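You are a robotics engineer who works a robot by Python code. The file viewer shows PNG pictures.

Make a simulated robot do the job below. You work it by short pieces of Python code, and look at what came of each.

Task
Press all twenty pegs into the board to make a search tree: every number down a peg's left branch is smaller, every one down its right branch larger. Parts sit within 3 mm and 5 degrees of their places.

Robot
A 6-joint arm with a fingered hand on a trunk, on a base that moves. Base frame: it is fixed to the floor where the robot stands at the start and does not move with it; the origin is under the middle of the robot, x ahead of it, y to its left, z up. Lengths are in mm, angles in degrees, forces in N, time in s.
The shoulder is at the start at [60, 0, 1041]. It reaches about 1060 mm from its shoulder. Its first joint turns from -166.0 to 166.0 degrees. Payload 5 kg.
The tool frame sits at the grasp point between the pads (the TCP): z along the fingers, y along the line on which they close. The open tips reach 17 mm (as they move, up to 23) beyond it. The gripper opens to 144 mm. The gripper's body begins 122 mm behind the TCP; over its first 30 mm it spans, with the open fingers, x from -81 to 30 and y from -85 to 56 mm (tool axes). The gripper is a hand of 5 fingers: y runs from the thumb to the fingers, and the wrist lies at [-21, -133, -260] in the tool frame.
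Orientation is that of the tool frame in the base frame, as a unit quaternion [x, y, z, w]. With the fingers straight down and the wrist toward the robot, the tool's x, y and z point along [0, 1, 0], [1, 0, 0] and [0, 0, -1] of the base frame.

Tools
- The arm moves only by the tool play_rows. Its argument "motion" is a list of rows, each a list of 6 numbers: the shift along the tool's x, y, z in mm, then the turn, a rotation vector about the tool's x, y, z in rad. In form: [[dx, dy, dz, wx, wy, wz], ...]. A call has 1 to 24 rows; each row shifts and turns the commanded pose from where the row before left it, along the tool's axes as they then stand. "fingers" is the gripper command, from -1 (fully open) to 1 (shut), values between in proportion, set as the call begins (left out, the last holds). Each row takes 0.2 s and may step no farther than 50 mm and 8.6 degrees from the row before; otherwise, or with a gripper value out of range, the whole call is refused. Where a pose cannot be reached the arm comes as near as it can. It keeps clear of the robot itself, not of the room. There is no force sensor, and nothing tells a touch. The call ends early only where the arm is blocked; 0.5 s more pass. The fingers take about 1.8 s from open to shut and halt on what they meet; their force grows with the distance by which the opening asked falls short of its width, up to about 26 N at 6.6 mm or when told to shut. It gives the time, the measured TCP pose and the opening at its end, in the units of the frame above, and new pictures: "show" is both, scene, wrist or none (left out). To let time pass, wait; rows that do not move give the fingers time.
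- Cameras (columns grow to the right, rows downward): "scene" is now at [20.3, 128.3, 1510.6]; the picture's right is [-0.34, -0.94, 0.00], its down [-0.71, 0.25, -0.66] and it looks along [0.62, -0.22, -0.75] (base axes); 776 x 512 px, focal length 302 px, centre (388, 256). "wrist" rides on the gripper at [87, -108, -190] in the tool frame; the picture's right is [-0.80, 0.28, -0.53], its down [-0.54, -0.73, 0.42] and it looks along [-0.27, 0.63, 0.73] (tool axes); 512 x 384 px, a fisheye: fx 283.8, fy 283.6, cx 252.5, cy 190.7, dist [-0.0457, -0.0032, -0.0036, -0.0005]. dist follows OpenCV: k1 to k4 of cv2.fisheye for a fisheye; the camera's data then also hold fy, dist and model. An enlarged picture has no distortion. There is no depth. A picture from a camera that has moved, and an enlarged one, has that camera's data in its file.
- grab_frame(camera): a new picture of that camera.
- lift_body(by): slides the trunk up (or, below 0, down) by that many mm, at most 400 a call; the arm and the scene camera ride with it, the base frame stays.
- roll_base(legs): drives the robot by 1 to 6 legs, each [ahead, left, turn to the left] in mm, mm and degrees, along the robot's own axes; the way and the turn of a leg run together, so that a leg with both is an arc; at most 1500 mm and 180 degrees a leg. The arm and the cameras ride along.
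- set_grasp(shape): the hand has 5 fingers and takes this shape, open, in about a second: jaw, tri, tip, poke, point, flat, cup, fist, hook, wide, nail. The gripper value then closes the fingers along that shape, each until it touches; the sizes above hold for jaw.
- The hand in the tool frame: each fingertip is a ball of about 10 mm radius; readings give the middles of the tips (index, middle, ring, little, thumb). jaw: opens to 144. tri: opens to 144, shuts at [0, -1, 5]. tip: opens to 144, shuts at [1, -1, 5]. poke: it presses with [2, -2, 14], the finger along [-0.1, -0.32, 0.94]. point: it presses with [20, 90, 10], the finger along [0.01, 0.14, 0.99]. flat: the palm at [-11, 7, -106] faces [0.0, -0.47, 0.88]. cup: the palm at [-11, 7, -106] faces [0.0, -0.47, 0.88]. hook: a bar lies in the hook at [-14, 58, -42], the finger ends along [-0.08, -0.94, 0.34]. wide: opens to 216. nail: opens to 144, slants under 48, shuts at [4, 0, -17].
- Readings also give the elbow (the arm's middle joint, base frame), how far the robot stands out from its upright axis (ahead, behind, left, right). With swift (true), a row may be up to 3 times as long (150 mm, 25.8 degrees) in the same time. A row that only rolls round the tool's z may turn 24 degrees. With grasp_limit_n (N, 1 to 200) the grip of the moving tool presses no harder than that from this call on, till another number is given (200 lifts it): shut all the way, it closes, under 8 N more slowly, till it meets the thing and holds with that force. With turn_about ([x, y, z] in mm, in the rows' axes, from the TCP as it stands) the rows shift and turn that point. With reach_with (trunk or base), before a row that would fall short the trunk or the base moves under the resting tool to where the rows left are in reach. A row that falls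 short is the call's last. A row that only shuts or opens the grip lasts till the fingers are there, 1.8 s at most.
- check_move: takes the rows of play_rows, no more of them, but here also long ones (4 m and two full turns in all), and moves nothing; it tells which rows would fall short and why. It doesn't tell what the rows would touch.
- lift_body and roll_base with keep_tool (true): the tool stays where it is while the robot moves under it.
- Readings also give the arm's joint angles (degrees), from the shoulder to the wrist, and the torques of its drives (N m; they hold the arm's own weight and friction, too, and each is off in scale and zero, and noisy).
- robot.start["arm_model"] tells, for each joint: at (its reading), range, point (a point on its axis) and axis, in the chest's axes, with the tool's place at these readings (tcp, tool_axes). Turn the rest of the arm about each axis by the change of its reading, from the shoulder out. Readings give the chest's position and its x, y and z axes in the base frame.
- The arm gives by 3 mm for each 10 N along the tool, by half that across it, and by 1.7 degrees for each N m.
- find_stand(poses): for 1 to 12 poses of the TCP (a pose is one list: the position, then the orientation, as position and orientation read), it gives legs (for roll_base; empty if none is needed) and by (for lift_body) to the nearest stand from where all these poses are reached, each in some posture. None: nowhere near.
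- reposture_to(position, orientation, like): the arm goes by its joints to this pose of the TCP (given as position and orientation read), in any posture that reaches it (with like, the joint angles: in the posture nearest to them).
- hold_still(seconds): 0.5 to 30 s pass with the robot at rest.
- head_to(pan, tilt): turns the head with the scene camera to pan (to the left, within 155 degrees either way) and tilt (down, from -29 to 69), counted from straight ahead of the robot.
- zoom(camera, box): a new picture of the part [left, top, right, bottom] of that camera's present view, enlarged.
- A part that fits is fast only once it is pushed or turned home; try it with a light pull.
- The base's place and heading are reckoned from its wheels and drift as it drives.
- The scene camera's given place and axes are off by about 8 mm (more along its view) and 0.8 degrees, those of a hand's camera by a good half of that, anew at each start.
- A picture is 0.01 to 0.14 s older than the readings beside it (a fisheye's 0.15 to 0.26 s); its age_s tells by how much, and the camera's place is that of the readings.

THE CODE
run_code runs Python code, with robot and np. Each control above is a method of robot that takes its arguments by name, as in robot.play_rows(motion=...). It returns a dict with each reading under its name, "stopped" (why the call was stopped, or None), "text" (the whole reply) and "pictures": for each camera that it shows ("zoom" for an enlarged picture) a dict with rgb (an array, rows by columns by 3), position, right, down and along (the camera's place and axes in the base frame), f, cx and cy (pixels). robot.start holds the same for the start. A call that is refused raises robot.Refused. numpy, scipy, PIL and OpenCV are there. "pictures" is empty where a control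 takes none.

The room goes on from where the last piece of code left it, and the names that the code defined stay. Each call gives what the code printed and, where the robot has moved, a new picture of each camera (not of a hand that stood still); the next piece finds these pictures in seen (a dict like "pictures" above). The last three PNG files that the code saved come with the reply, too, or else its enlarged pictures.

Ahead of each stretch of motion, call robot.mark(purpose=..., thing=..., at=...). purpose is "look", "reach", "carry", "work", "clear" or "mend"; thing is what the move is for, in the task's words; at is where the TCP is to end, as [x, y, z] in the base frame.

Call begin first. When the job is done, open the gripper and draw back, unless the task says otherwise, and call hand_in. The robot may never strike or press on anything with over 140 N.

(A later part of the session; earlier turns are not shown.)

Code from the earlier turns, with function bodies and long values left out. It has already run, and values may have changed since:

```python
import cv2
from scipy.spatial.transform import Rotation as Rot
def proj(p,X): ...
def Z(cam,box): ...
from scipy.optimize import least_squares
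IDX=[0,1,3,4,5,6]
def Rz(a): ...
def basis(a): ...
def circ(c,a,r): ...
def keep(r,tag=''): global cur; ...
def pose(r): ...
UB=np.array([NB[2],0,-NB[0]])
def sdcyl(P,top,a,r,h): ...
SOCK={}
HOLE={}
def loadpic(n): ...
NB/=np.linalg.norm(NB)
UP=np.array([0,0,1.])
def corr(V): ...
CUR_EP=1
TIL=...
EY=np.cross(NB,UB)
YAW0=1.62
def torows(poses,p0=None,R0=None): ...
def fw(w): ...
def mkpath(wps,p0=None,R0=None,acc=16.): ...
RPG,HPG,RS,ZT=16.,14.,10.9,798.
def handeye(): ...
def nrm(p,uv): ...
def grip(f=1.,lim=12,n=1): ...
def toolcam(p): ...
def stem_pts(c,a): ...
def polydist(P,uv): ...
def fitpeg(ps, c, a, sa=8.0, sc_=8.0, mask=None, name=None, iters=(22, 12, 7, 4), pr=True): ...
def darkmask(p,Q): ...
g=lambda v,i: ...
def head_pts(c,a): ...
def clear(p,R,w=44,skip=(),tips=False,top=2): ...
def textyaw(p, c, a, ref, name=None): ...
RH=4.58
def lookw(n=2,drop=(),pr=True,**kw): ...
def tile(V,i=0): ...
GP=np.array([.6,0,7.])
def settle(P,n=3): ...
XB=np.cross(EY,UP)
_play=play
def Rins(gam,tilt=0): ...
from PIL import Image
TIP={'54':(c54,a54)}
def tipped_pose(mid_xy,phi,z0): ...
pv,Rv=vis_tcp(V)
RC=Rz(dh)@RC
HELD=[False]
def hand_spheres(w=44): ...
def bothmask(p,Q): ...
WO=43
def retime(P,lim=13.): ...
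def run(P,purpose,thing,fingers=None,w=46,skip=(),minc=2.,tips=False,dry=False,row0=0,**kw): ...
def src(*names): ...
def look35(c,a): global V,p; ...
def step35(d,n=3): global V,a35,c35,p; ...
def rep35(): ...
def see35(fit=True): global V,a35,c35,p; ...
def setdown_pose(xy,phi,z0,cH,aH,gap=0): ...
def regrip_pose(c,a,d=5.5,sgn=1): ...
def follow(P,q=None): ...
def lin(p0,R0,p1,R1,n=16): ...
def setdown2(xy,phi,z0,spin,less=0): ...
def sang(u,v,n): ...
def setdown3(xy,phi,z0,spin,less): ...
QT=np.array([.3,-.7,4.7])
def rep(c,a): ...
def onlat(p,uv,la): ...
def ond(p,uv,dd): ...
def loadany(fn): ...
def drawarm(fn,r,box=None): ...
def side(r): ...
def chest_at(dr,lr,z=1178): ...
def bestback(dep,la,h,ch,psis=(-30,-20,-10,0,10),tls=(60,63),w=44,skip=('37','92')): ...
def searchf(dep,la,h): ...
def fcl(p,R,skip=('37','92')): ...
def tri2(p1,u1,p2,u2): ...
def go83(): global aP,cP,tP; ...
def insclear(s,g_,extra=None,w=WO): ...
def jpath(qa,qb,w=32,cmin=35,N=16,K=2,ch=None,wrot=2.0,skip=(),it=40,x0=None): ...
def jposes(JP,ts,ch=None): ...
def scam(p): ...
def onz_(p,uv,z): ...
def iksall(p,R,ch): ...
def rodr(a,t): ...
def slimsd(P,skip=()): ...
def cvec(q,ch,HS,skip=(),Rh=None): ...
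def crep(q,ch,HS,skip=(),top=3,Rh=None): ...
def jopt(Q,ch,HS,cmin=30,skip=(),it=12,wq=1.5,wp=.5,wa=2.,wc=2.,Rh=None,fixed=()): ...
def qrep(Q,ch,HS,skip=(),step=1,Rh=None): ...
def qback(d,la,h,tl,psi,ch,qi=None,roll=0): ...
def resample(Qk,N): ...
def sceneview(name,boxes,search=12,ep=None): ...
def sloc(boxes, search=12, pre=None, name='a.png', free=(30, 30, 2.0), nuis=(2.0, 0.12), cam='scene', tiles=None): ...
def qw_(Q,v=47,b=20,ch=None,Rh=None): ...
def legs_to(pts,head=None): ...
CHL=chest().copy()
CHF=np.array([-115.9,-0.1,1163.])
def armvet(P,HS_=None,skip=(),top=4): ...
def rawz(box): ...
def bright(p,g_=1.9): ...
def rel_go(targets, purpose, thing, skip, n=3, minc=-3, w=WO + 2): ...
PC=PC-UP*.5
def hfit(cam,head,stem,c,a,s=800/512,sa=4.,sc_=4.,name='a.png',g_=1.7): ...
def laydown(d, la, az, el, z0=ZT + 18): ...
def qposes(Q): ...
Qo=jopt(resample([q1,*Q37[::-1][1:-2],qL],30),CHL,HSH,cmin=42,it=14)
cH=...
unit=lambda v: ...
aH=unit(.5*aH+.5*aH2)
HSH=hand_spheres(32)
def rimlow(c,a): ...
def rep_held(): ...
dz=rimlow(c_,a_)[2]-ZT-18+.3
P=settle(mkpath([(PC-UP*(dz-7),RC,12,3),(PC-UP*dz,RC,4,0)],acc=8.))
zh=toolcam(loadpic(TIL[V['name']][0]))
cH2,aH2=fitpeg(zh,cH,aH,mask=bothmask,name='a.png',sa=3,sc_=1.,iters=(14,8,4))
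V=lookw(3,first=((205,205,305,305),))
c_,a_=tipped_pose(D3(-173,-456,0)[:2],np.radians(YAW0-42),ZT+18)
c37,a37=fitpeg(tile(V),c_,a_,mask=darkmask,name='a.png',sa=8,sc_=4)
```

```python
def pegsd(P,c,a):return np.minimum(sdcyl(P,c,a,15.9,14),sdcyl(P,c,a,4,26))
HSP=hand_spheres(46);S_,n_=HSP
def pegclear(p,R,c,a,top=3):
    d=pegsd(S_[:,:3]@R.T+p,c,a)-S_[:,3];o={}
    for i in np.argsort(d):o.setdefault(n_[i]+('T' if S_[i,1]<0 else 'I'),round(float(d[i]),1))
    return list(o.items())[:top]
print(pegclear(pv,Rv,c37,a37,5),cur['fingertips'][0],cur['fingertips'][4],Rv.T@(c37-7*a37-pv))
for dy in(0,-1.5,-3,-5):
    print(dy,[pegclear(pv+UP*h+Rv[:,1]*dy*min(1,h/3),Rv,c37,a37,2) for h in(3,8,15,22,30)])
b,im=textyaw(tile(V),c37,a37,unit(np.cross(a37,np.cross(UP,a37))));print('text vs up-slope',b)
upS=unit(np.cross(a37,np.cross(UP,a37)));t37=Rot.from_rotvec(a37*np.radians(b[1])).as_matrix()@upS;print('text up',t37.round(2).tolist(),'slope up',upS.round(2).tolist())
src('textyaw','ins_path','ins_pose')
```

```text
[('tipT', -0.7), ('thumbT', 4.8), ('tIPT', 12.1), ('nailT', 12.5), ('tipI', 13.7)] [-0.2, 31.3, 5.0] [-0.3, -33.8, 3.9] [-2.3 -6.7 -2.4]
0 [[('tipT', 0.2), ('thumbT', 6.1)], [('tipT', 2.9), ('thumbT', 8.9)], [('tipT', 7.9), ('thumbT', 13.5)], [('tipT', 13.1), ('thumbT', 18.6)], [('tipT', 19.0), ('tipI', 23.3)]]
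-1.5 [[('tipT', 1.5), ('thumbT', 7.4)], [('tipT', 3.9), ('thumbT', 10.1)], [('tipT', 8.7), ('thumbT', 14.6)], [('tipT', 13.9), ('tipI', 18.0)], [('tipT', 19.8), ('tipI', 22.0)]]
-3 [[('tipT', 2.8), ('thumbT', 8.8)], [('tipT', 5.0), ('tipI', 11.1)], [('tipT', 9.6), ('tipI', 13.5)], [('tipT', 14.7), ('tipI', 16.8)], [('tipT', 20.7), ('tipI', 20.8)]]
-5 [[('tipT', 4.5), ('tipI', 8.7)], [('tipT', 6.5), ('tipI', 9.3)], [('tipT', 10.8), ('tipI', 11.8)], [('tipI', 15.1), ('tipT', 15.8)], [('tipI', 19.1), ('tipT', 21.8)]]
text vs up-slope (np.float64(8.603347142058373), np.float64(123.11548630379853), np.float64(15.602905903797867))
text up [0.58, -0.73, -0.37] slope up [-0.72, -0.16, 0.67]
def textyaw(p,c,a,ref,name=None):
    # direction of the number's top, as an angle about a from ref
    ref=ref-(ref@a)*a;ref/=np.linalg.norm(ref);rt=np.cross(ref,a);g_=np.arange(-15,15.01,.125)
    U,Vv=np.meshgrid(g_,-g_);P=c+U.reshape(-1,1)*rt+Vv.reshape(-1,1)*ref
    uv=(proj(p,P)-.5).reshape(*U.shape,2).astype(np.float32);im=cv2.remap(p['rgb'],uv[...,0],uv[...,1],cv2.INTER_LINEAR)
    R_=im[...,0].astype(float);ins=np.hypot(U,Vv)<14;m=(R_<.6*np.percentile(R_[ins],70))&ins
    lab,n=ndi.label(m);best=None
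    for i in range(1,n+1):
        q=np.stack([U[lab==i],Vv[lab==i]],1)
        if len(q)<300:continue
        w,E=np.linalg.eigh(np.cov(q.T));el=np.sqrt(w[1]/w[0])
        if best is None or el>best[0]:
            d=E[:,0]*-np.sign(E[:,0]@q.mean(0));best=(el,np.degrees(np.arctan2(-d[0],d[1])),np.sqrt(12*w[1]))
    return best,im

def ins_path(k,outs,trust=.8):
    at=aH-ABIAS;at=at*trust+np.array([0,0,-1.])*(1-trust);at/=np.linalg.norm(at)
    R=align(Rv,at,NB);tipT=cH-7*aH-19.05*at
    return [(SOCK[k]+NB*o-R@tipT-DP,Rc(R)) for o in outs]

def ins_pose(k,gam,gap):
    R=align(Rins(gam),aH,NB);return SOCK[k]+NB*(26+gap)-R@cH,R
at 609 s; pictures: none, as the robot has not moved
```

```python
def regrip2(c,a,d,sg,delta=0,spin=0):
    p,R=regrip_pose(c,a,d,sg);y=R[:,1];k=np.sign(np.cross(a,UP)@y)
    R=Rot.from_rotvec(a*np.radians(spin)).as_matrix()@Rot.from_rotvec(y*k*np.radians(delta)).as_matrix()@R
    return c-d*a-R@GP,R
def ins_for(s,R,p,c,a,t,out=14):
    M=np.array([NB,UB,np.cross(NB,UB)]).T@np.array([a,t,np.cross(a,t)]);return SOCK[s]+NB*out+M@(p-c),M@R
print(GP)
for sg in(1,-1):
    for dl in(0,12,22):
        p_,R_=regrip2(c37,a37,6,sg,dl);pi_,Ri_=ins_for('LR',R_,p_,c37,a37,t37)
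        f_=lambda p,R,ch,sk:[(q[IDX].round().tolist(),[c for c in allclear(p,R,q,ch,46,skip=sk,top=5) if c[2] not in('tip','nail') or c[1][0]=='s'][:2]) for q in iksall(p,R,ch) if q[5]<0]
        print(sg,dl,'tilt %.0f'%np.degrees(np.arccos(-R_[2,2])),'gam %.0f'%sang(UB,Ri_[:,1],NB),'\n  L grip',f_(p_,R_,CHL,[]),'\n  L ins ',f_(pi_,Ri_,CHL,['LR']),'\n  F grip',f_(p_,R_,CHF,[]),'\n  F ins ',f_(pi_,Ri_,CHF,['LR']))
```

```text
[0.6 0.  7. ]
1 0 tilt 42 gam -33 
  L grip [([107.0, 51.0, 92.0, 36.0, -22.0, -73.0], [(-8.0, 'sLRR', 'cam'), (6.3, 'sLRRR', 'cam')])] 
  L ins  [([126.0, 54.0, 89.0, -64.0, -123.0, 105.0], [(37.7, 'sLRR', 'tip'), (64.7, 'sLLR', 'tIP')])] 
  F grip [] 
  F ins  [([-13.0, 40.0, 118.0, 56.0, -81.0, 38.0], [(37.7, 'sLRR', 'tip'), (64.7, 'sLLR', 'tIP')])]
1 12 tilt 30 gam -33 
  L grip [([111.0, 51.0, 88.0, 3.0, -6.0, -44.0], [(12.3, 'rack', 'idx'), (30.8, 'sLRR', 'cam')])] 
  L ins  [([124.0, 62.0, 76.0, -55.0, -138.0, 126.0], [(37.2, 'sLRR', 'thumb'), (48.5, 'sRLL', 'little')])] 
  F grip [([-2.0, 47.0, 94.0, 157.0, -81.0, -59.0], [(12.3, 'rack', 'idx'), (30.8, 'sLRR', 'cam')])] 
  F ins  [([-7.0, 44.0, 119.0, 44.0, -90.0, 56.0], [(37.2, 'sLRR', 'thumb'), (48.5, 'sRLL', 'little')])]
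1 22 tilt 20 gam -33 
  L grip [([114.0, 52.0, 82.0, -119.0, -11.0, 84.0], [(12.9, 'rack', 'idx'), (40.9, 'table', 'idx')])] 
  L ins  [([122.0, 70.0, 65.0, -41.0, -156.0, 148.0], [(32.4, 'sRLL', 'little'), (33.3, 'sLRR', 'tIP')])] 
  F grip [([-1.0, 41.0, 104.0, 149.0, -68.0, -54.0], [(12.9, 'rack', 'idx'), (40.9, 'table', 'idx')])] 
  F ins  [([-3.0, 48.0, 117.0, 36.0, -99.0, 68.0], [(32.4, 'sRLL', 'little'), (33.3, 'sLRR', 'tIP')])]
-1 0 tilt 42 gam 147 
  L grip [] 
  L ins  [([109.0, 37.0, 84.0, -135.0, -103.0, -59.0], [(40.4, 'sLRR', 'iDIP'), (57.9, 'sL', 'little')])] 
  F grip [([18.0, 84.0, 31.0, -97.0, -156.0, 142.0], [(-28.3, 'sRR', 'wrist'), (-0.5, 'board', 'wrist')])] 
  F ins  [([0.0, 32.0, 92.0, -135.0, -45.0, 10.0], [(40.4, 'sLRR', 'iDIP'), (57.9, 'sL', 'little')])]
-1 12 tilt 30 gam 147 
  L grip [] 
  L ins  [([109.0, 47.0, 72.0, -126.0, -121.0, -57.0], [(37.2, 'sLRR', 'iDIP'), (65.7, 'sLRRL', 'iPIP')])] 
  F grip [([19.0, 69.0, 55.0, -120.0, -123.0, 107.0], [(12.7, 'rack', 'idx'), (26.6, 'sRR', 'wrist')])] 
  F ins  [([5.0, 32.0, 96.0, -116.0, -47.0, -16.0], [(37.2, 'sLRR', 'iDIP'), (65.7, 'sLRRL', 'iPIP')])]
-1 22 tilt 20 gam 147 
  L grip [] 
  L ins  [([108.0, 56.0, 60.0, -115.0, -140.0, -50.0], [(33.8, 'sLRR', 'iDIP'), (58.2, 'sLRRL', 'iPIP')])] 
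  F grip [([21.0, 61.0, 68.0, -126.0, -107.0, 90.0], [(13.1, 'rack', 'idx'), (41.1, 'table', 'idx')])] 
  F ins  [([9.0, 35.0, 96.0, -103.0, -55.0, -33.0], [(33.8, 'sLRR', 'iDIP'), (58.2, 'sLRRL', 'iPIP')])]
at 609 s; pictures: none, as the robot has not moved
```

```python
TIP['37']=(c37.copy(),a37.copy());T37=t37.copy()
for tl in(61,63,64):
    for psi in(-12,-9,-6,-3):
        print(tl,psi,end=' ');qrep([qback(61,-478.5,16.5,tl,psi,CHL,[76,76,0,60,111,-72,-101])],CHL,HSP,['92'])
```

```text
61 -12 [61.0, -478.0, 16.0] tilt 61 [75.0, 75.0, 58.0, 118.0, -75.0, -102.0] [(4, 'table', 'tip'), (10, 'board', 'little'), (12, 'board', 'fore')]
61 -9 [61.0, -478.0, 16.0] tilt 61 [75.0, 73.0, 63.0, 114.0, -72.0, -100.0] [(4, 'table', 'tip'), (11, 'board', 'fore'), (11, 'board', 'little')]
61 -6 [61.0, -478.0, 16.0] tilt 61 [75.0, 71.0, 67.0, 109.0, -69.0, -99.0] [(4, 'table', 'tip'), (10, 'board', 'fore'), (12, 'board', 'little')]
61 -3 [61.0, -478.0, 16.0] tilt 61 [75.0, 69.0, 71.0, 105.0, -67.0, -97.0] [(4, 'table', 'tip'), (7, 'board', 'fore'), (13, 'table', 'cam')]
63 -12 [61.0, -478.0, 16.0] tilt 63 [74.0, 77.0, 57.0, 118.0, -77.0, -102.0] [(4, 'table', 'tip'), (5, 'table', 'cam'), (13, 'board', 'little')]
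63 -9 [61.0, -478.0, 16.0] tilt 63 [74.0, 74.0, 62.0, 114.0, -74.0, -101.0] [(4, 'table', 'tip'), (5, 'table', 'cam'), (13, 'board', 'fore')]
63 -6 [61.0, -478.0, 16.0] tilt 63 [75.0, 72.0, 66.0, 109.0, -71.0, -99.0] [(4, 'table', 'tip'), (5, 'table', 'cam'), (11, 'board', 'fore')]
63 -3 [61.0, -478.0, 16.0] tilt 63 [75.0, 70.0, 70.0, 105.0, -69.0, -97.0] [(4, 'table', 'tip'), (5, 'table', 'cam'), (9, 'board', 'fore')]
64 -12 [61.0, -478.0, 16.0] tilt 64 [74.0, 77.0, 56.0, 118.0, -78.0, -102.0] [(2, 'table', 'cam'), (4, 'table', 'tip'), (14, 'board', 'fore')]
64 -9 [61.0, -478.0, 16.0] tilt 64 [74.0, 75.0, 61.0, 114.0, -75.0, -101.0] [(2, 'table', 'cam'), (4, 'table', 'tip'), (15, 'board', 'fore')]
64 -6 [61.0, -478.0, 16.0] tilt 64 [74.0, 73.0, 65.0, 109.0, -72.0, -99.0] [(2, 'table', 'cam'), (4, 'table', 'tip'), (12, 'board', 'fore')]
64 -3 [61.0, -478.0, 16.0] tilt 64 [75.0, 71.0, 69.0, 105.0, -70.0, -97.0] [(2, 'table', 'cam'), (4, 'table', 'tip'), (10, 'board', 'fore')]
at 609 s; pictures: none, as the robot has not moved
```

```python
R92=Rback(62,-8);zh_=unit(R92[:,2]*[1,1,0]);X92=D3(61,-478.5,16.3)-zh_*40+UP*14
qH,e=fastik(X92-R92@QT,R92,CHL,[76,76,0,60,111,-72,-101])
qc=np.array(cur['joint angles'],float);p1=pv+UP*45-Rv[:,1]*4;q1,e=fastik(p1,Rv,CHL,qc)
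Qi=resample([q1,*Qo[::-1][1:-3],qH],30);Qi=jopt(Qi,CHL,HSP,cmin=42,skip=['92'],it=16);qrep(Qi,CHL,HSP,['92'])
```

```text
[-169.0, -449.0, 77.0] tilt 59 [130.0, 61.0, 82.0, -55.0, -53.0, 122.0] [(25, 't37', 'tip'), (43, 'table', 'little'), (45, 't37', 'ring')]
[-145.0, -460.0, 102.0] tilt 57 [127.0, 57.0, 87.0, -50.0, -53.0, 113.0] [(51, 't37', 'little'), (54, 't37', 'tip'), (64, 'rack', 'little')]
[-120.0, -470.0, 128.0] tilt 54 [124.0, 53.0, 91.0, -44.0, -52.0, 103.0] [(65, 't37', 'little'), (84, 'pegs', 'tip'), (86, 't37', 'tip')]
[-96.0, -480.0, 155.0] tilt 52 [121.0, 48.0, 95.0, -39.0, -51.0, 94.0] [(78, 'pegs', 'tip'), (94, 't37', 'little'), (106, 'board', 'tip')]
[-72.0, -489.0, 181.0] tilt 50 [118.0, 44.0, 98.0, -33.0, -51.0, 84.0] [(73, 'pegs', 'tip'), (101, 'board', 'tip'), (116, 'sill', 'shoulder')]
[-47.0, -496.0, 208.0] tilt 48 [115.0, 40.0, 101.0, -28.0, -50.0, 74.0] [(68, 'pegs', 'tip'), (96, 'board', 'tip'), (114, 'pegs', 'cam')]
[-22.0, -503.0, 235.0] tilt 47 [112.0, 37.0, 104.0, -22.0, -49.0, 65.0] [(64, 'pegs', 'tip'), (92, 'board', 'tip'), (92, 'pegs', 'cam')]
[4.0, -509.0, 262.0] tilt 47 [108.0, 33.0, 106.0, -16.0, -48.0, 55.0] [(59, 'pegs', 'tip'), (73, 'pegs', 'cam'), (87, 'board', 'tip')]
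[29.0, -514.0, 289.0] tilt 47 [105.0, 30.0, 108.0, -10.0, -48.0, 45.0] [(54, 'pegs', 'tip'), (65, 'pegs', 'cam'), (76, 'board', 'cam')]
[55.0, -517.0, 315.0] tilt 47 [101.0, 27.0, 109.0, -5.0, -47.0, 36.0] [(49, 'pegs', 'tip'), (58, 'board', 'cam'), (71, 'pegs', 'cam')]
[82.0, -520.0, 340.0] tilt 49 [97.0, 24.0, 110.0, 1.0, -46.0, 26.0] [(44, 'pegs', 'tip'), (52, 'board', 'cam'), (72, 'board', 'tip')]
[109.0, -521.0, 363.0] tilt 50 [94.0, 22.0, 110.0, 7.0, -46.0, 16.0] [(39, 'pegs', 'tip'), (58, 'board', 'cam'), (64, 'board', 'tip')]
[137.0, -521.0, 381.0] tilt 51 [90.0, 20.0, 111.0, 12.0, -45.0, 7.0] [(49, 'pegs', 'tip'), (54, 'board', 'tip'), (72, 'board', 'cam')]
[165.0, -520.0, 396.0] tilt 53 [86.0, 19.0, 111.0, 17.0, -45.0, -2.0] [(43, 'board', 'tip'), (66, 'pegs', 'tip'), (73, 'board', 'wrist')]
[193.0, -519.0, 404.0] tilt 54 [83.0, 18.0, 110.0, 23.0, -45.0, -11.0] [(40, 'board', 'tip'), (75, 'board', 'wrist'), (83, 'pegs', 'tip')]
[220.0, -516.0, 402.0] tilt 54 [79.0, 18.0, 110.0, 28.0, -45.0, -19.0] [(41, 'board', 'tip'), (78, 'board', 'wrist'), (87, 'gusR', 'tip')]
[244.0, -514.0, 390.0] tilt 55 [76.0, 19.0, 110.0, 33.0, -46.0, -28.0] [(42, 'board', 'tip'), (73, 'wall', 'cam'), (80, 'board', 'wrist')]
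[262.0, -511.0, 372.0] tilt 55 [73.0, 21.0, 109.0, 38.0, -47.0, -36.0] [(41, 'board', 'tip'), (55, 'wall', 'cam'), (81, 'board', 'wrist')]
[272.0, -508.0, 347.0] tilt 56 [71.0, 24.0, 109.0, 42.0, -48.0, -44.0] [(40, 'board', 'tip'), (43, 'wall', 'cam'), (78, 'board', 'wrist')]
[272.0, -505.0, 318.0] tilt 58 [70.0, 27.0, 108.0, 47.0, -50.0, -51.0] [(40, 'wall', 'cam'), (42, 'board', 'tip'), (68, 'board', 'heel')]
[266.0, -503.0, 286.0] tilt 59 [69.0, 30.0, 107.0, 51.0, -52.0, -59.0] [(42, 'wall', 'cam'), (50, 'board', 'tip'), (56, 'board', 'heel')]
[254.0, -501.0, 254.0] tilt 61 [68.0, 34.0, 106.0, 56.0, -54.0, -66.0] [(47, 'board', 'heel'), (47, 'wall', 'cam'), (57, 'board', 'tip')]
[237.0, -499.0, 222.0] tilt 62 [68.0, 38.0, 104.0, 61.0, -56.0, -72.0] [(41, 'board', 'little'), (44, 'wall', 'wrist'), (53, 'gusR', 'tip')]
[216.0, -498.0, 190.0] tilt 63 [68.0, 42.0, 101.0, 67.0, -57.0, -78.0] [(40, 'board', 'little'), (43, 'wall', 'wrist'), (44, 'gusR', 'nail')]
[192.0, -496.0, 159.0] tilt 63 [69.0, 46.0, 97.0, 74.0, -59.0, -82.0] [(41, 'gusR', 'iDIP'), (42, 'board', 'little'), (43, 'wall', 'wrist')]
[169.0, -495.0, 129.0] tilt 63 [69.0, 51.0, 92.0, 81.0, -60.0, -87.0] [(39, 'gusR', 'iDIP'), (41, 'gusR', 'iPIP'), (43, 'board', 'little')]
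[147.0, -494.0, 100.0] tilt 63 [70.0, 56.0, 86.0, 89.0, -63.0, -91.0] [(35, 'gusR', 'iPIP'), (36, 'gusR', 'idx'), (42, 'board', 'little')]
[128.0, -492.0, 74.0] tilt 63 [70.0, 62.0, 79.0, 98.0, -66.0, -95.0] [(30, 'gusR', 'iPIP'), (30, 'gusR', 'idx'), (41, 'wall', 'wrist')]
[113.0, -489.0, 50.0] tilt 63 [71.0, 67.0, 70.0, 107.0, -70.0, -99.0] [(26, 'gusR', 'iPIP'), (27, 'gusR', 'idx'), (36, 'table', 'tip')]
[101.0, -484.0, 30.0] tilt 62 [71.0, 74.0, 60.0, 117.0, -75.0, -102.0] [(17, 'table', 'tip'), (19, 'gusR', 'idx'), (20, 'gusR', 'mid')]
at 609 s; pictures: none, as the robot has not moved
```

```python
yv=Rv[:,1].copy()
P=mkpath([(PC+UP*2.5-yv*4,RC,3,1.5),(PC+UP*14-yv*4.5,RC,8,4),(PC+UP*45-yv*4,RC,22,0)],acc=8.)
run(P,'clear','peg 37',w=46,skip=['37'],minc=-5)
z_=zat(c37-7*a37,30);Image.fromarray(z_['rgb']).save('b.png')
DP=np.array([-1.,0,2.])
W=qw_(Qi[2:-1:2],36,22)+qw_(Qi[-1:],18,0);P=settle(retime(mkpath(W,acc=10.)));o=armvet(P,HSP,['92'],top=6)
cm=robot.check_move(motion=torows([(w[0],w[1]) for w in W]));print(cm['text'][:200])
if 'every row' in cm['text'] and o[0][0]>13:
    run(P,'reach','peg 92',w=46,skip=['92'],minc=12)
    zq=Z('wrist',[190,200,300,310])
```

```text
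7 rows; ik err 0.0 max dq [0. 2. 1. 1. 0. 1.] min|J6| 53 end [130.  62.  82. -56. -53. 123.] 
   clear [(-1.2, 'table', 'little', 0), (8.3, 'rack', 'idx', 0), (122.9, 'sRLLR', 'tip', 6), (123.4, 'board', 'tip', 1)]
t 610.5 pos [ 431.3 -141.2  876.7] err [-1.2  0.2  0.9] ang 0.41 open 46.1 q [130.  61.  82. -55. -53. 122.] chest z 1164.8
arm+hand [(17.9, 'table', 'tip', 32), (19.5, 'gusR', 'idx', 32), (20.5, 'gusR', 'mid', 32), (23.5, 'table', 'cam', 32), (31.4, 't37', 'tip', 0), (35.9, 'board', 'tip', 17)]
every row is in reach
fingertips at the last pose, as now bent (base frame): [[713.0, -193.0, 831.0], [775.0, -162.0, 875.0], [774.0, -158.0, 900.0], [775.0, -157.0, 920.0], [720.0, -129.0, 831.0]]
36 rows; ik err 0.0 max dq [ 4.  5.  7.  8.  3. 11.] min|J6| 45 end [  71.   74.   60.  117.  -75. -102.] 
   clear [(19.5, 'gusR', 'idx', 32), (23.0, 'table', 'idx', 32), (33.4, 't37', 'tip', 0), (35.9, 'board', 'tip', 17)]
t 615.1 pos [ 865.4 -187.9 1170.2] err [-0.5  0.5 -0.3] ang 0.20 open 45.6 q [ 74.  22. 109.  38. -47. -36.] chest z 1164.1
t 618.8 pos [ 709.7 -170.9  832.3] err [-0.8  0.3  0.9] ang 0.39 open 45.6 q [  72.   74.   60.  117.  -75. -102.] chest z 1164.3
at 619 s; pictures: scene, wrist, b.png
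```

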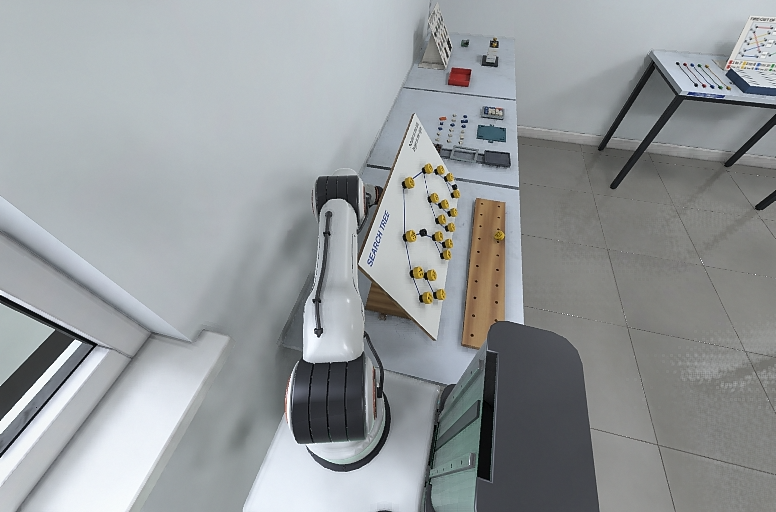

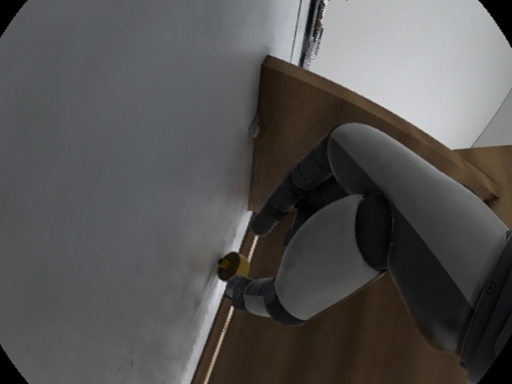

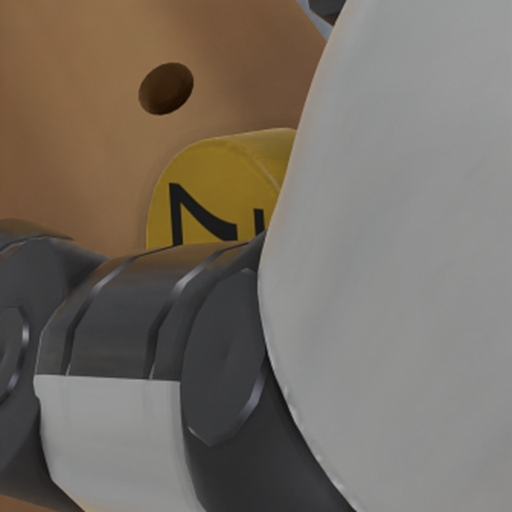

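```python
def relz(box):
    # an enlarged wrist picture, placed by the hand-eye pose on the TCP reading
    p=Z('wrist',box);hp,hR=handeye();pm,Rm=pose(cur);R=Rm@hR;q=dict(p);q.update(position=pm+Rm@hp,right=R[:,0],down=R[:,1],along=R[:,2]);return q
def scam(p):
    Vv=dict(cam='scene',epoch=CUR_EP,pos=p['position'],R=np.array([p['right'],p['down'],p['along']]).T);q=dict(p);q.update(corr(Vv));return q
def show(cam,c,a,name='a.png',g_=1.7):
    im=cv2.resize(bright(cam,g_)['rgb'],None,fx=2,fy=2,interpolation=cv2.INTER_CUBIC)
    for q in proj(cam,np.vstack([circ(c-.4*a,a,15.5),circ(c-14*a,a,15.9),circ(c-25.5*a,a,4)]))[::2]:cv2.circle(im,(int(2*q[0]),int(2*q[1])),1,(255,0,0),-1)
    Image.fromarray(im).resize((800*im.shape[1]//im.shape[0],800)).save(name)
z1=relz([203,236,263,296]);show(z1,*TIP['92'],g_=2.)
s1=scam(Z('scene',[300,160,420,240]));Image.fromarray(s1['rgb']).save('b.png')
s2=scam(Z('scene',[478,222,520,250]));cc,aa=fitpeg(s2,c37,a37,sa=6,sc_=4,name='c.png');print(dlh(cc-7*aa),sang(XB,aa,UP))
```

```text
peg face [ 435.5 -135.7  838.9] mid [ 430.9 -137.   833.8] axis [0.657, 0.188, 0.73] n 100 rms 0.30 sd [0.25, 1.02, 1.02, 0.35, 0.43]
[-172.9, -440.7, 33.7] 13.97039329332292
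at 619 s; pictures: a.png, b.png, c.png
```

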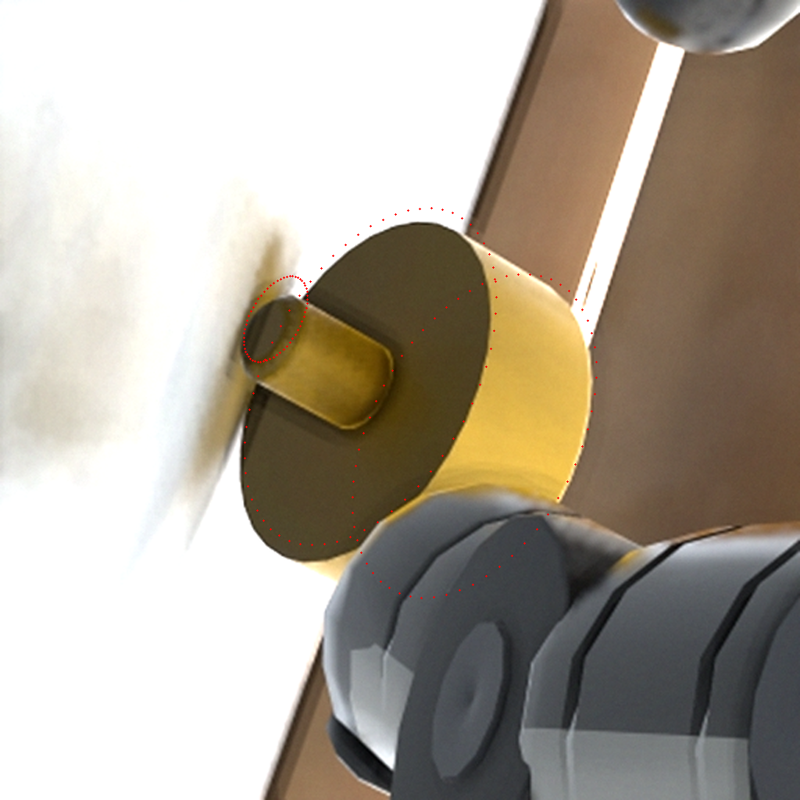

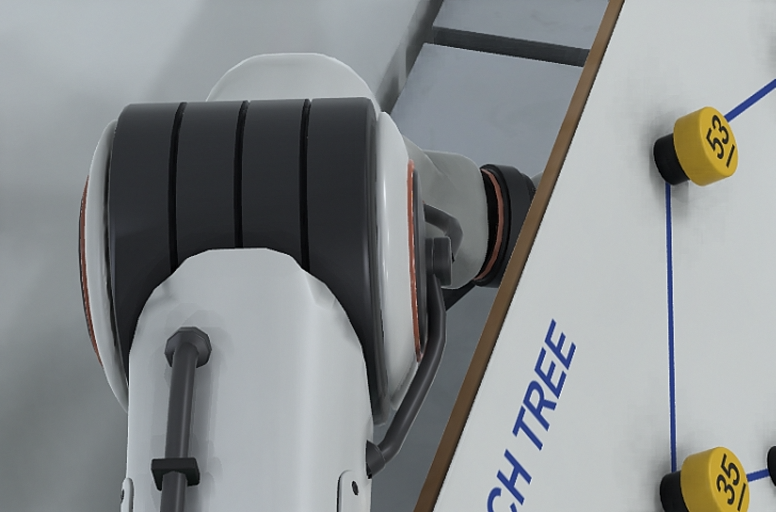

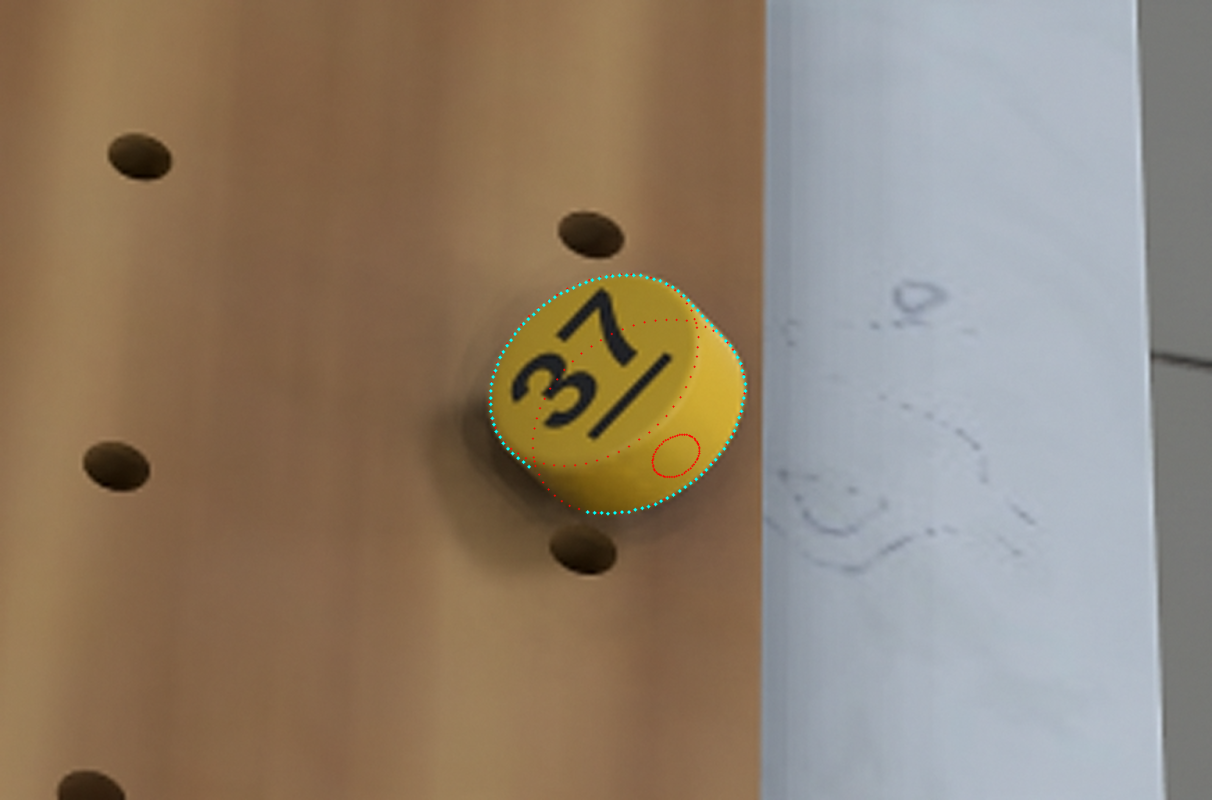

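```python
TIP['37']=(cc.copy(),aa.copy())
def rfit(cam,rim,head,stem,c,a,s=800/512,sa=6.,sc_=4.,name='a.png',g_=1.8):
    A=lambda v:np.array(v,float).reshape(-1,2)/s;rim,head,stem=A(rim),A(head),A(stem);e1,e2,_=basis(a)
    def mk(x):
        b=unit(a+np.radians(x[3])*e1+np.radians(x[4])*e2);return c-7*a+x[:3]+7*b,b
    def f(x):
        cc,b=mk(x);return np.r_[polydist(rim,proj(cam,circ(cc-14*b,b,15.9))) if len(rim) else [],polydist(head,proj(cam,head_pts(cc,b))) if len(head) else [],polydist(stem,proj(cam,np.vstack([stem_pts(cc,b),circ(cc-13*b,b,4.)]))) if len(stem) else [],x[:3]/sc_,x[3:]/sa]
    r=least_squares(f,np.zeros(5));cc,b=mk(r.x);print('mid',dlh(cc-7*b),'tilt %.1f az %.1f'%(np.degrees(np.arccos(b[2])),sang(-XB,b,UP)),r.fun.round(1),'sd',np.sqrt(np.diag(np.linalg.inv(r.jac.T@r.jac))).round(1))
    show(cam,cc,b,name,g_);return cc,b
c2,a2=rfit(z1,[(420,222),(465,235),(488,290),(480,380),(440,470),(310,296),(360,243),(240,470),(255,530),(300,560),(345,552)],[(500,255),(560,297),(590,360),(585,440),(565,495)],[(310,303),(375,339),(265,387),(335,426),(290,296)],*TIP['92'])
pm,Rm=pose(cur);print('QT',dlh(pm+Rm@QT))
```

```text
mid [61.5, -477.0, 16.2] tilt 42.6 az 3.1 [-0.2  1.4 -0.6 -0.3  1.  -1.7  0.8  1.   0.1 -0.7 -1.1  1.5 -0.8 -0.7  0.1  0.5  0.3  0.8  0.3  0.9 -1.7  0.1  0.4  0.  -0.1  0.1] sd [0.8 0.3 0.1 0.3 0.3]
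QT [100.6, -483.0, 29.8]
at 619 s; pictures: a.png
```

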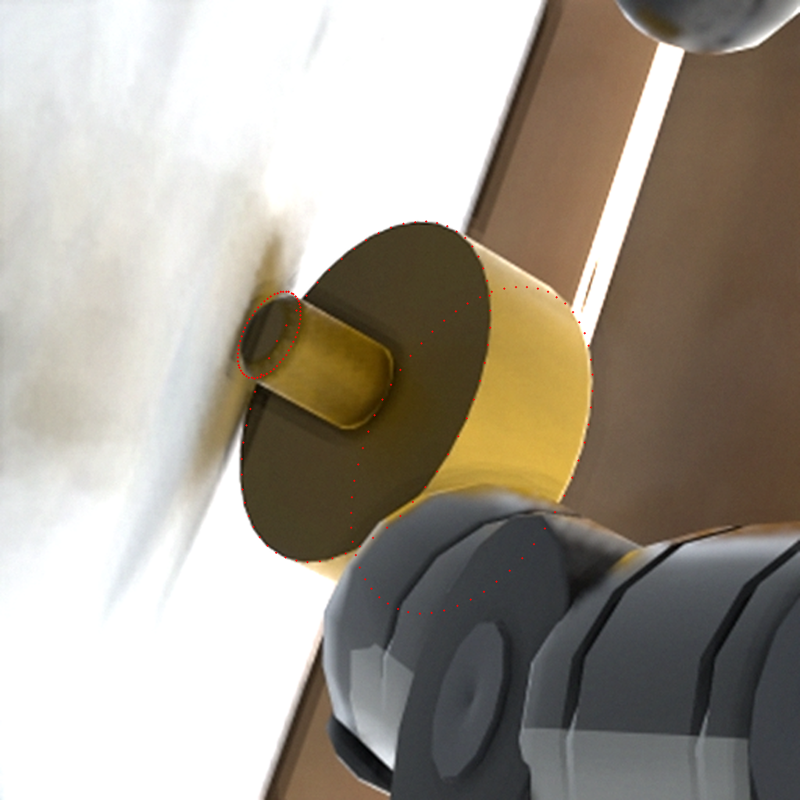

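```python
DP=pm-PC;m2=c2-7*a2;X=m2-Rm[:,1]*.6+UP*-.2;zh_=unit(Rm[:,2]*[1,1,0])
rel_go([(X+UP*3-zh_*13+EY*-.3,13,7),(X+zh_*-.7+EY*-.5-UP*.6,5,0)],'reach','peg 92',['92'])
z1=relz([215,225,285,295]);pm,Rm=pose(cur);show(z1,c2,a2,g_=2.)
for i in(0,4):print('ball - mid',(Rm.T@(pm-m2)+cur['fingertips'][i]).round(1))
Image.fromarray(Z('scene',[320,170,420,250])['rgb']).save('b.png')
```

```text
arm+hand [(2.5, 'table', 'tip', 5), (8.2, 'table', 'cam', 8), (12.6, 'board', 'fore', 5)]
9 rows; ik err 0.0 max dq [1. 0. 1. 1. 1. 1.] min|J6| 72 end [  75.   73.   64.  112.  -72. -100.] 
   clear [(7.6, 'table', 'idx', 5), (14.7, 'board', 'little', 5), (21.0, 'gusR', 'idx', 0)]
t 620.7 pos [ 672.  -166.4  819. ] err [-0.   0.2  2. ] ang 0.39 open 45.6 q [  75.   73.   64.  112.  -72. -100.] chest z 1164.3
ball - mid [ 0.  32.  -1.2]
ball - mid [  0.7 -32.1  -2.4]
at 621 s; pictures: scene, wrist, a.png, b.png
```

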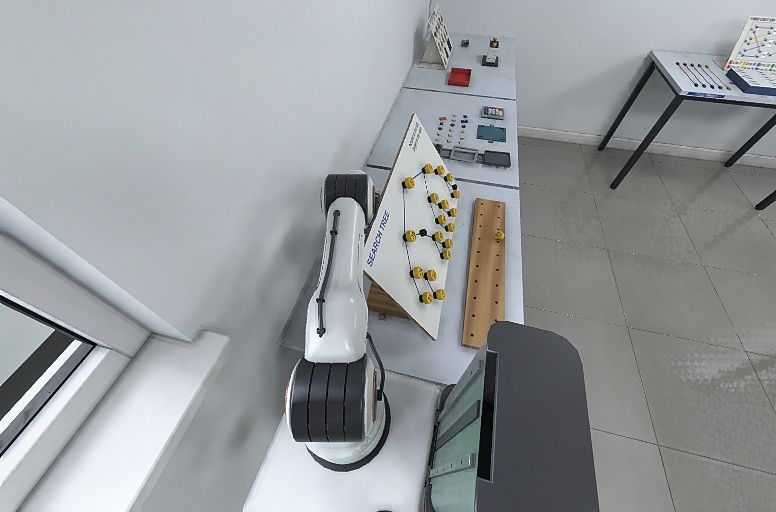

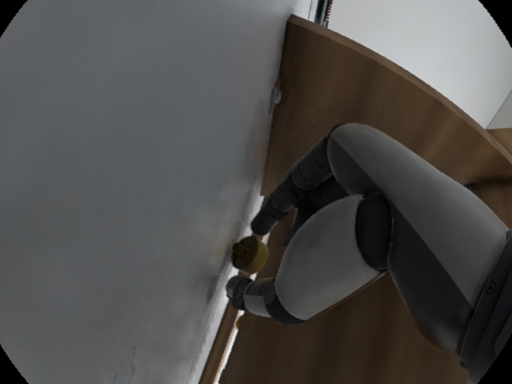

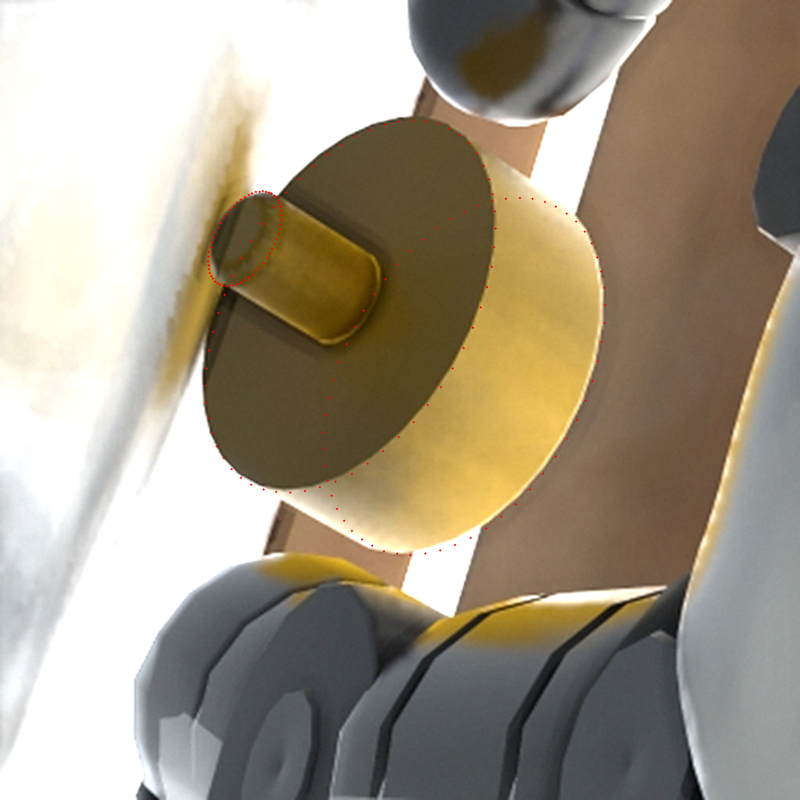

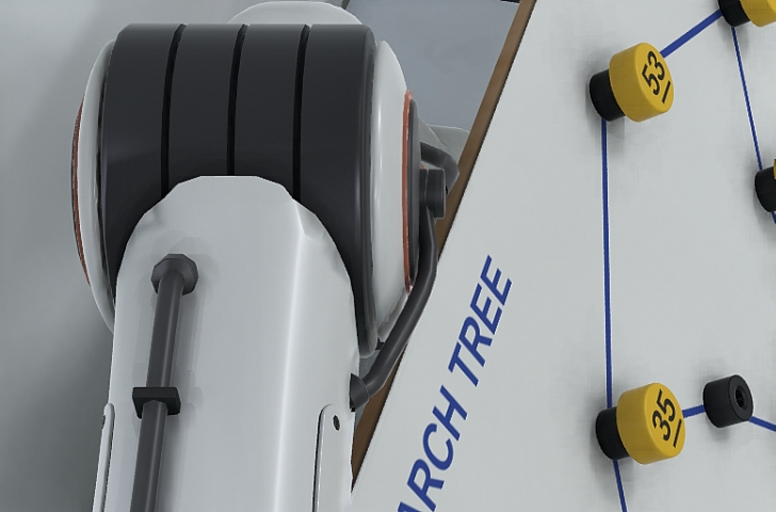

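```python
run(settle([(PC+RC@np.array([-1.2,0,2.2]),RC)],1),'reach','peg 92',w=46,skip=['92'],minc=-3)
r=grip(1.,12,2)
z1=relz([215,225,285,295]);pm,Rm=pose(cur);show(z1,c2,a2,g_=2.)
for i in(0,4):print('ball - mid',(Rm.T@(pm-m2)+cur['fingertips'][i]).round(1))
```

```text
2 rows; ik err 0.0 max dq [0. 0. 0. 0. 0. 0.] min|J6| 72 end [  75.   73.   64.  112.  -72. -100.] 
   clear [(7.6, 'table', 'idx', 0), (12.6, 'board', 'little', 0), (26.2, 'gusR', 'idx', 0)]
t 621.2 pos [ 669.  -166.3  819.6] err [-0.5 -0.   2.5] ang 0.39 open 45.6 q [  75.   73.   64.  112.  -72. -100.] chest z 1164.3
t 623.1 open 29.8 tips [0.3, 23.6, 5.9] [-0.3, -23.5, 4.5] err [-0.4  0.1  2.5] None
ball - mid [-1.3 24.4  2. ]
ball - mid [ -1.9 -22.7   0.6]
at 623 s; pictures: scene, wrist, a.png
```

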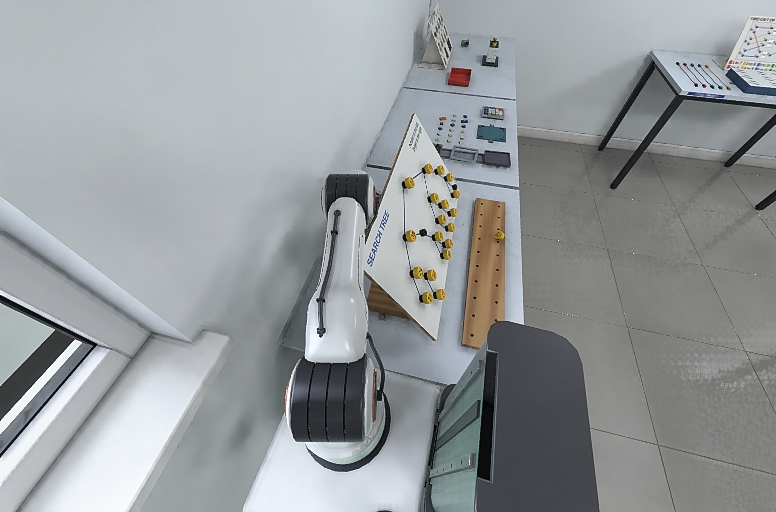

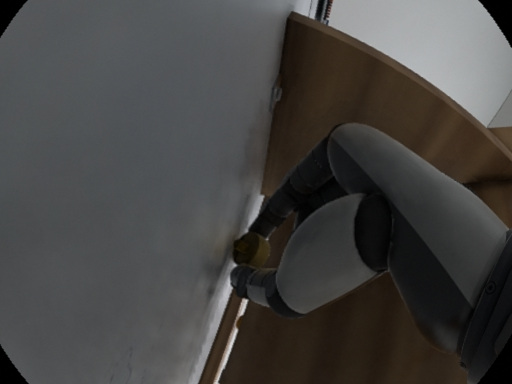

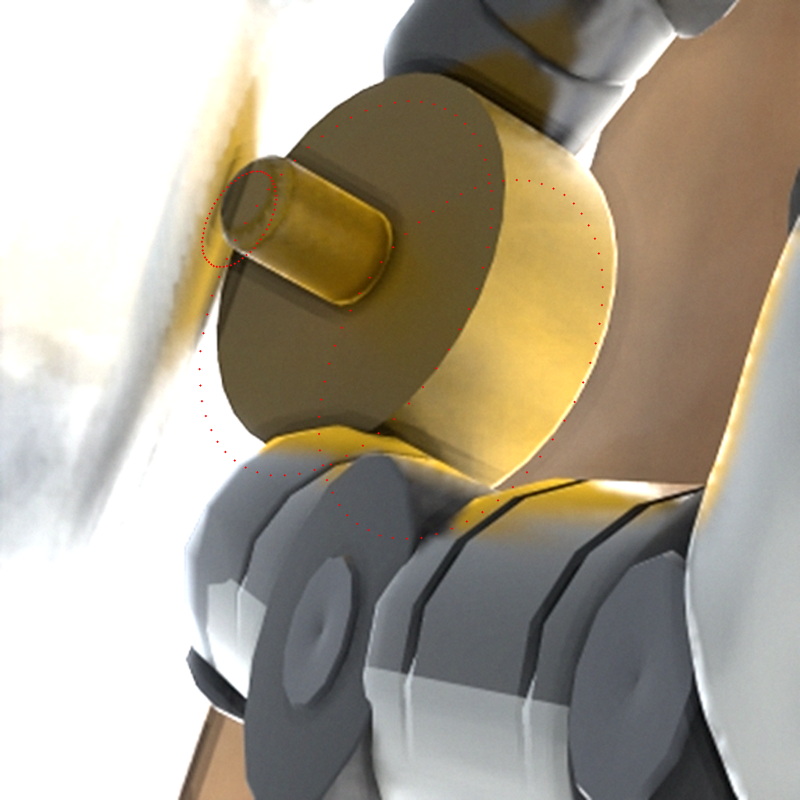

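```python
c3,a3=rfit(z1,[(425,72),(475,92),(503,160),(495,260),(450,355),(400,412),(292,155),(350,100),(218,330),(228,400),(258,438)],[(520,117),(560,141),(605,195),(616,270),(590,370),(540,445)],[(300,165),(370,208),(245,256),(325,300),(272,156)],c2,a2)
cH=Rm.T@(c3-pm);aH=Rm.T@a3;print(cH,aH.round(3).tolist(),cH-7*aH)
pB=g('WB1',3);cB,aB=fitpeg(pB,*TIP['92'],sa=6.,sc_=6,name=None)
upS=unit(np.cross(aB,np.cross(UP,aB)));b,im=textyaw(bright(pB,1.6),cB,aB,upS);print(b);Image.fromarray(im).resize((500,500)).save('b.png')
HELD[0]=False;HSP=hand_spheres(43)
for g_ in(-75,-65,-55,-45,45,55,65,75):
    R_=Rins(g_);p_=SOCK['RRRR']+NB*14-R_@np.array([0,-1,3.5])
    print(g_,[x for x in clear(p_,R_,43,skip=['RRRR'],top=5) if x[1]!='board'][:2],[x for x in clear(p_,R_,31,skip=['RRRR'],top=5) if x[1]!='board'][:1],[[q[IDX].round().tolist() for q in iksall(p_,R_,CHF+[0,dy,0]) if q[5]<0] for dy in(0,-150)])
HELD[0]=True
```

```text
mid [61.9, -479.6, 16.9] tilt 42.4 az 7.5 [ 0.7  1.6 -0.2  0.8  0.8  0.9 -2.  -1.8  1.3  1.4  0.1  1.6  1.7  0.4 -1.  -1.7 -2.2  0.9 -1.3 -0.1  0.9 -1.4  0.1 -0.7  0.2 -0.1  0.5] sd [0.6 0.2 0.1 0.3 0.3]
[-5.2  3.   4.6] [-0.956, 0.179, 0.233] [1.5 1.8 3. ]
peg face [ 659.7 -168.9  817.2] mid [ 664.3 -168.6  812. ] axis [-0.67, -0.053, 0.741] n 120 rms 0.56 sd [0.39, 0.36, 0.68, 0.14, 0.14]
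(np.float64(6.702917083139706), np.float64(9.707842769755988), np.float64(8.94277363122499))
-75 [(-8.1, 'sRRRL', 'tip'), (24.7, 'gusR', 'tip')] [(-3.1, 'sRRRL', 'tip')] [[[25.0, 48.0, 114.0, 30.0, -62.0, 69.0]], [[6.0, 45.0, 121.0, 53.0, -70.0, 68.0]]]
-65 [(-4.1, 'sRRRL', 'tip'), (24.7, 'gusR', 'tip')] [(-0.4, 'sRRRL', 'tip')] [[[27.0, 50.0, 114.0, 25.0, -70.0, 68.0]], [[8.0, 47.0, 122.0, 48.0, -78.0, 67.0]]]
-55 [(0.7, 'sRRRL', 'tip'), (24.7, 'gusR', 'tip')] [(3.1, 'sRRRL', 'tip')] [[[29.0, 52.0, 113.0, 20.0, -77.0, 65.0]], [[10.0, 50.0, 122.0, 43.0, -85.0, 65.0]]]
-45 [(6.0, 'sRRRL', 'tip'), (24.7, 'gusR', 'tip')] [(7.1, 'sRRRL', 'tip')] [[[32.0, 54.0, 112.0, 15.0, -83.0, 62.0]], [[13.0, 51.0, 122.0, 38.0, -92.0, 62.0]]]
45 [(7.7, 'sRRRL', 'tip'), (11.0, 'sRRR', 'iDIP')] [(8.0, 'sRRRL', 'idx')] [[[46.0, 61.0, 86.0, -53.0, -90.0, 24.0]], [[34.0, 53.0, 106.0, -39.0, -88.0, 9.0]]]
55 [(1.9, 'sRRRL', 'idx'), (17.1, 'sRRR', 'iDIP')] [(2.9, 'sRRRL', 'idx')] [[[46.0, 61.0, 83.0, -60.0, -89.0, 20.0]], [[34.0, 52.0, 104.0, -48.0, -85.0, 5.0]]]
65 [(-3.6, 'sRRRL', 'idx'), (24.4, 'sRRR', 'iDIP')] [(-1.6, 'sRRRL', 'idx')] [[[46.0, 61.0, 80.0, -68.0, -88.0, 16.0]], [[34.0, 51.0, 102.0, -56.0, -81.0, 0.0]]]
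75 [(-7.1, 'sRRRL', 'tip'), (27.0, 'gusR', 'tip')] [(-4.8, 'sRRRL', 'idx')] [[[45.0, 60.0, 78.0, -75.0, -86.0, 12.0]], [[34.0, 49.0, 101.0, -64.0, -77.0, -3.0]]]
at 623 s; pictures: a.png, b.png
```

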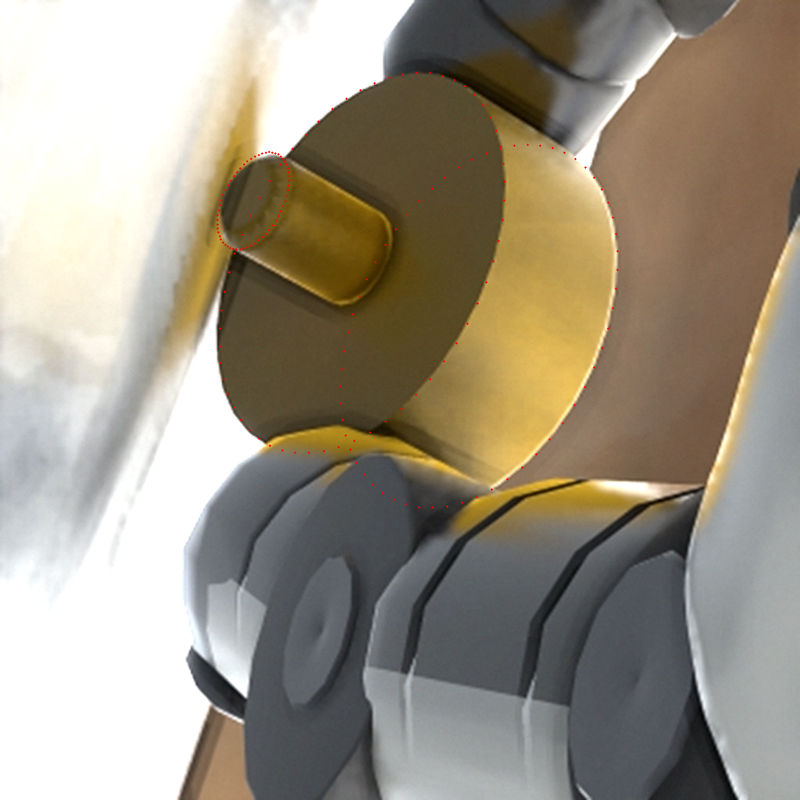

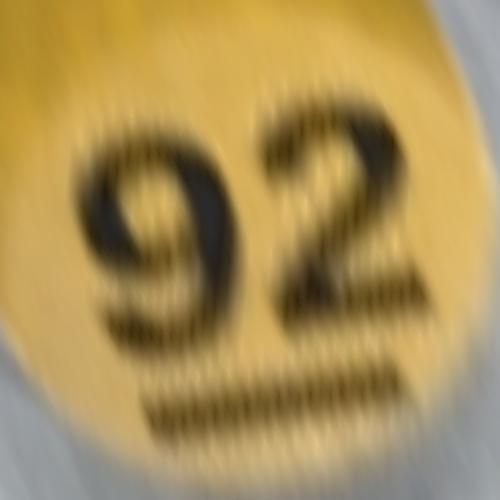

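```python
HSH=hand_spheres(32);HSO=None
HELD[0]=False;HSO=hand_spheres(43);HELD[0]=True
def holepose(h,az,lean,depth_,sg=1):
    # the stem's tip is depth_ deep in hole h; the face leans by lean toward the azimuth az, where the fingers point
    u=Rz(YAW0+az)@[1.,0,0];a=UP*np.cos(np.radians(lean))+u*np.sin(np.radians(lean));c=HOLE[h]+a*(26-depth_)
    zt=unit(np.array([0,0,1.])-aH*aH[2]);A=np.array([aH,zt,np.cross(aH,zt)]).T;w=unit(u-a*(a@u));R=np.array([a,w,np.cross(a,w)]).T@A.T
    return c-R@cH,R,c,a
def hrep(p,R,HS_,top=5):
    S,nm=HS_;P=S[:,:3]@R.T+p;o={}
    for k,d in slimsd(P).items():
        d=d-S[:,3]
        for i in np.argsort(d)[:30]:
            if nm[i]!='peg':o.setdefault((k,nm[i]),round(float(d[i]),1))
    return sorted((v,*k) for k,v in o.items())[:top]
print(RH,dlh(HOLE['f5']))
for az in(-20,0,20):
    for lean,dp in((0,6),(5,6),(10,4)):
        p_,R_,c_,a_=holepose('f5',az,lean,dp)
        print(az,lean,dp,'z',R_[:,2].round(2),hrep(p_,R_,HSO,4),[q[IDX].round().tolist() for q in iksall(p_,R_,CHF) if q[5]<0])
```

```text
4.58 [-172.7, -298.6, 18.0]
-20 0 6 z [ 0.9 -0.3  0.2] [(-11.1, 'table', 'thumb'), (-6.6, 'rack', 'thumb'), (-4.3, 'rack', 'tIP'), (-2.9, 'rack', 'tip')] []
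-20 5 6 z [ 0.9 -0.3  0.1] [(-5.8, 'rack', 'thumb'), (-5.2, 'table', 'thumb'), (-3.9, 'rack', 'tIP'), (-3.3, 'rack', 'tip')] []
-20 10 4 z [ 0.9 -0.3  0.1] [(-3.8, 'rack', 'tIP'), (-3.0, 'rack', 'thumb'), (-1.9, 'rack', 'tip'), (2.8, 'table', 'thumb')] []
0 0 6 z [1.  0.  0.2] [(-16.0, 'table', 'thumb'), (-11.7, 'rack', 'thumb'), (-11.6, 'rack', 'tIP'), (-2.9, 'rack', 'tip')] [[31.0, 83.0, 115.0, -19.0, -146.0, -49.0]]
0 5 6 z [1.  0.  0.1] [(-10.3, 'rack', 'tIP'), (-10.2, 'table', 'thumb'), (-9.8, 'rack', 'thumb'), (-3.3, 'rack', 'tip')] [[32.0, 79.0, 119.0, -23.0, -139.0, -51.0]]
0 10 4 z [1.  0.  0.1] [(-7.5, 'rack', 'tIP'), (-5.9, 'rack', 'thumb'), (-1.9, 'rack', 'tip'), (-1.1, 'table', 'thumb')] [[32.0, 75.0, 122.0, -26.0, -132.0, -52.0]]
20 0 6 z [0.9 0.4 0.2] [(-22.9, 'table', 'thumb'), (-17.5, 'rack', 'thumb'), (-11.6, 'rack', 'tIP'), (-2.9, 'rack', 'tip')] [[36.0, 81.0, 103.0, -47.0, -136.0, -43.0]]
20 5 6 z [0.9 0.4 0.1] [(-17.0, 'table', 'thumb'), (-14.2, 'rack', 'thumb'), (-12.0, 'rack', 'tIP'), (-3.3, 'rack', 'tip')] [[37.0, 77.0, 106.0, -51.0, -129.0, -44.0]]
20 10 4 z [0.9 0.4 0.1] [(-9.0, 'rack', 'thumb'), (-7.7, 'rack', 'tIP'), (-5.9, 'table', 'thumb'), (-1.9, 'rack', 'tip')] [[37.0, 73.0, 110.0, -54.0, -122.0, -45.0]]
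at 623 s; pictures: none, as the robot has not moved
```

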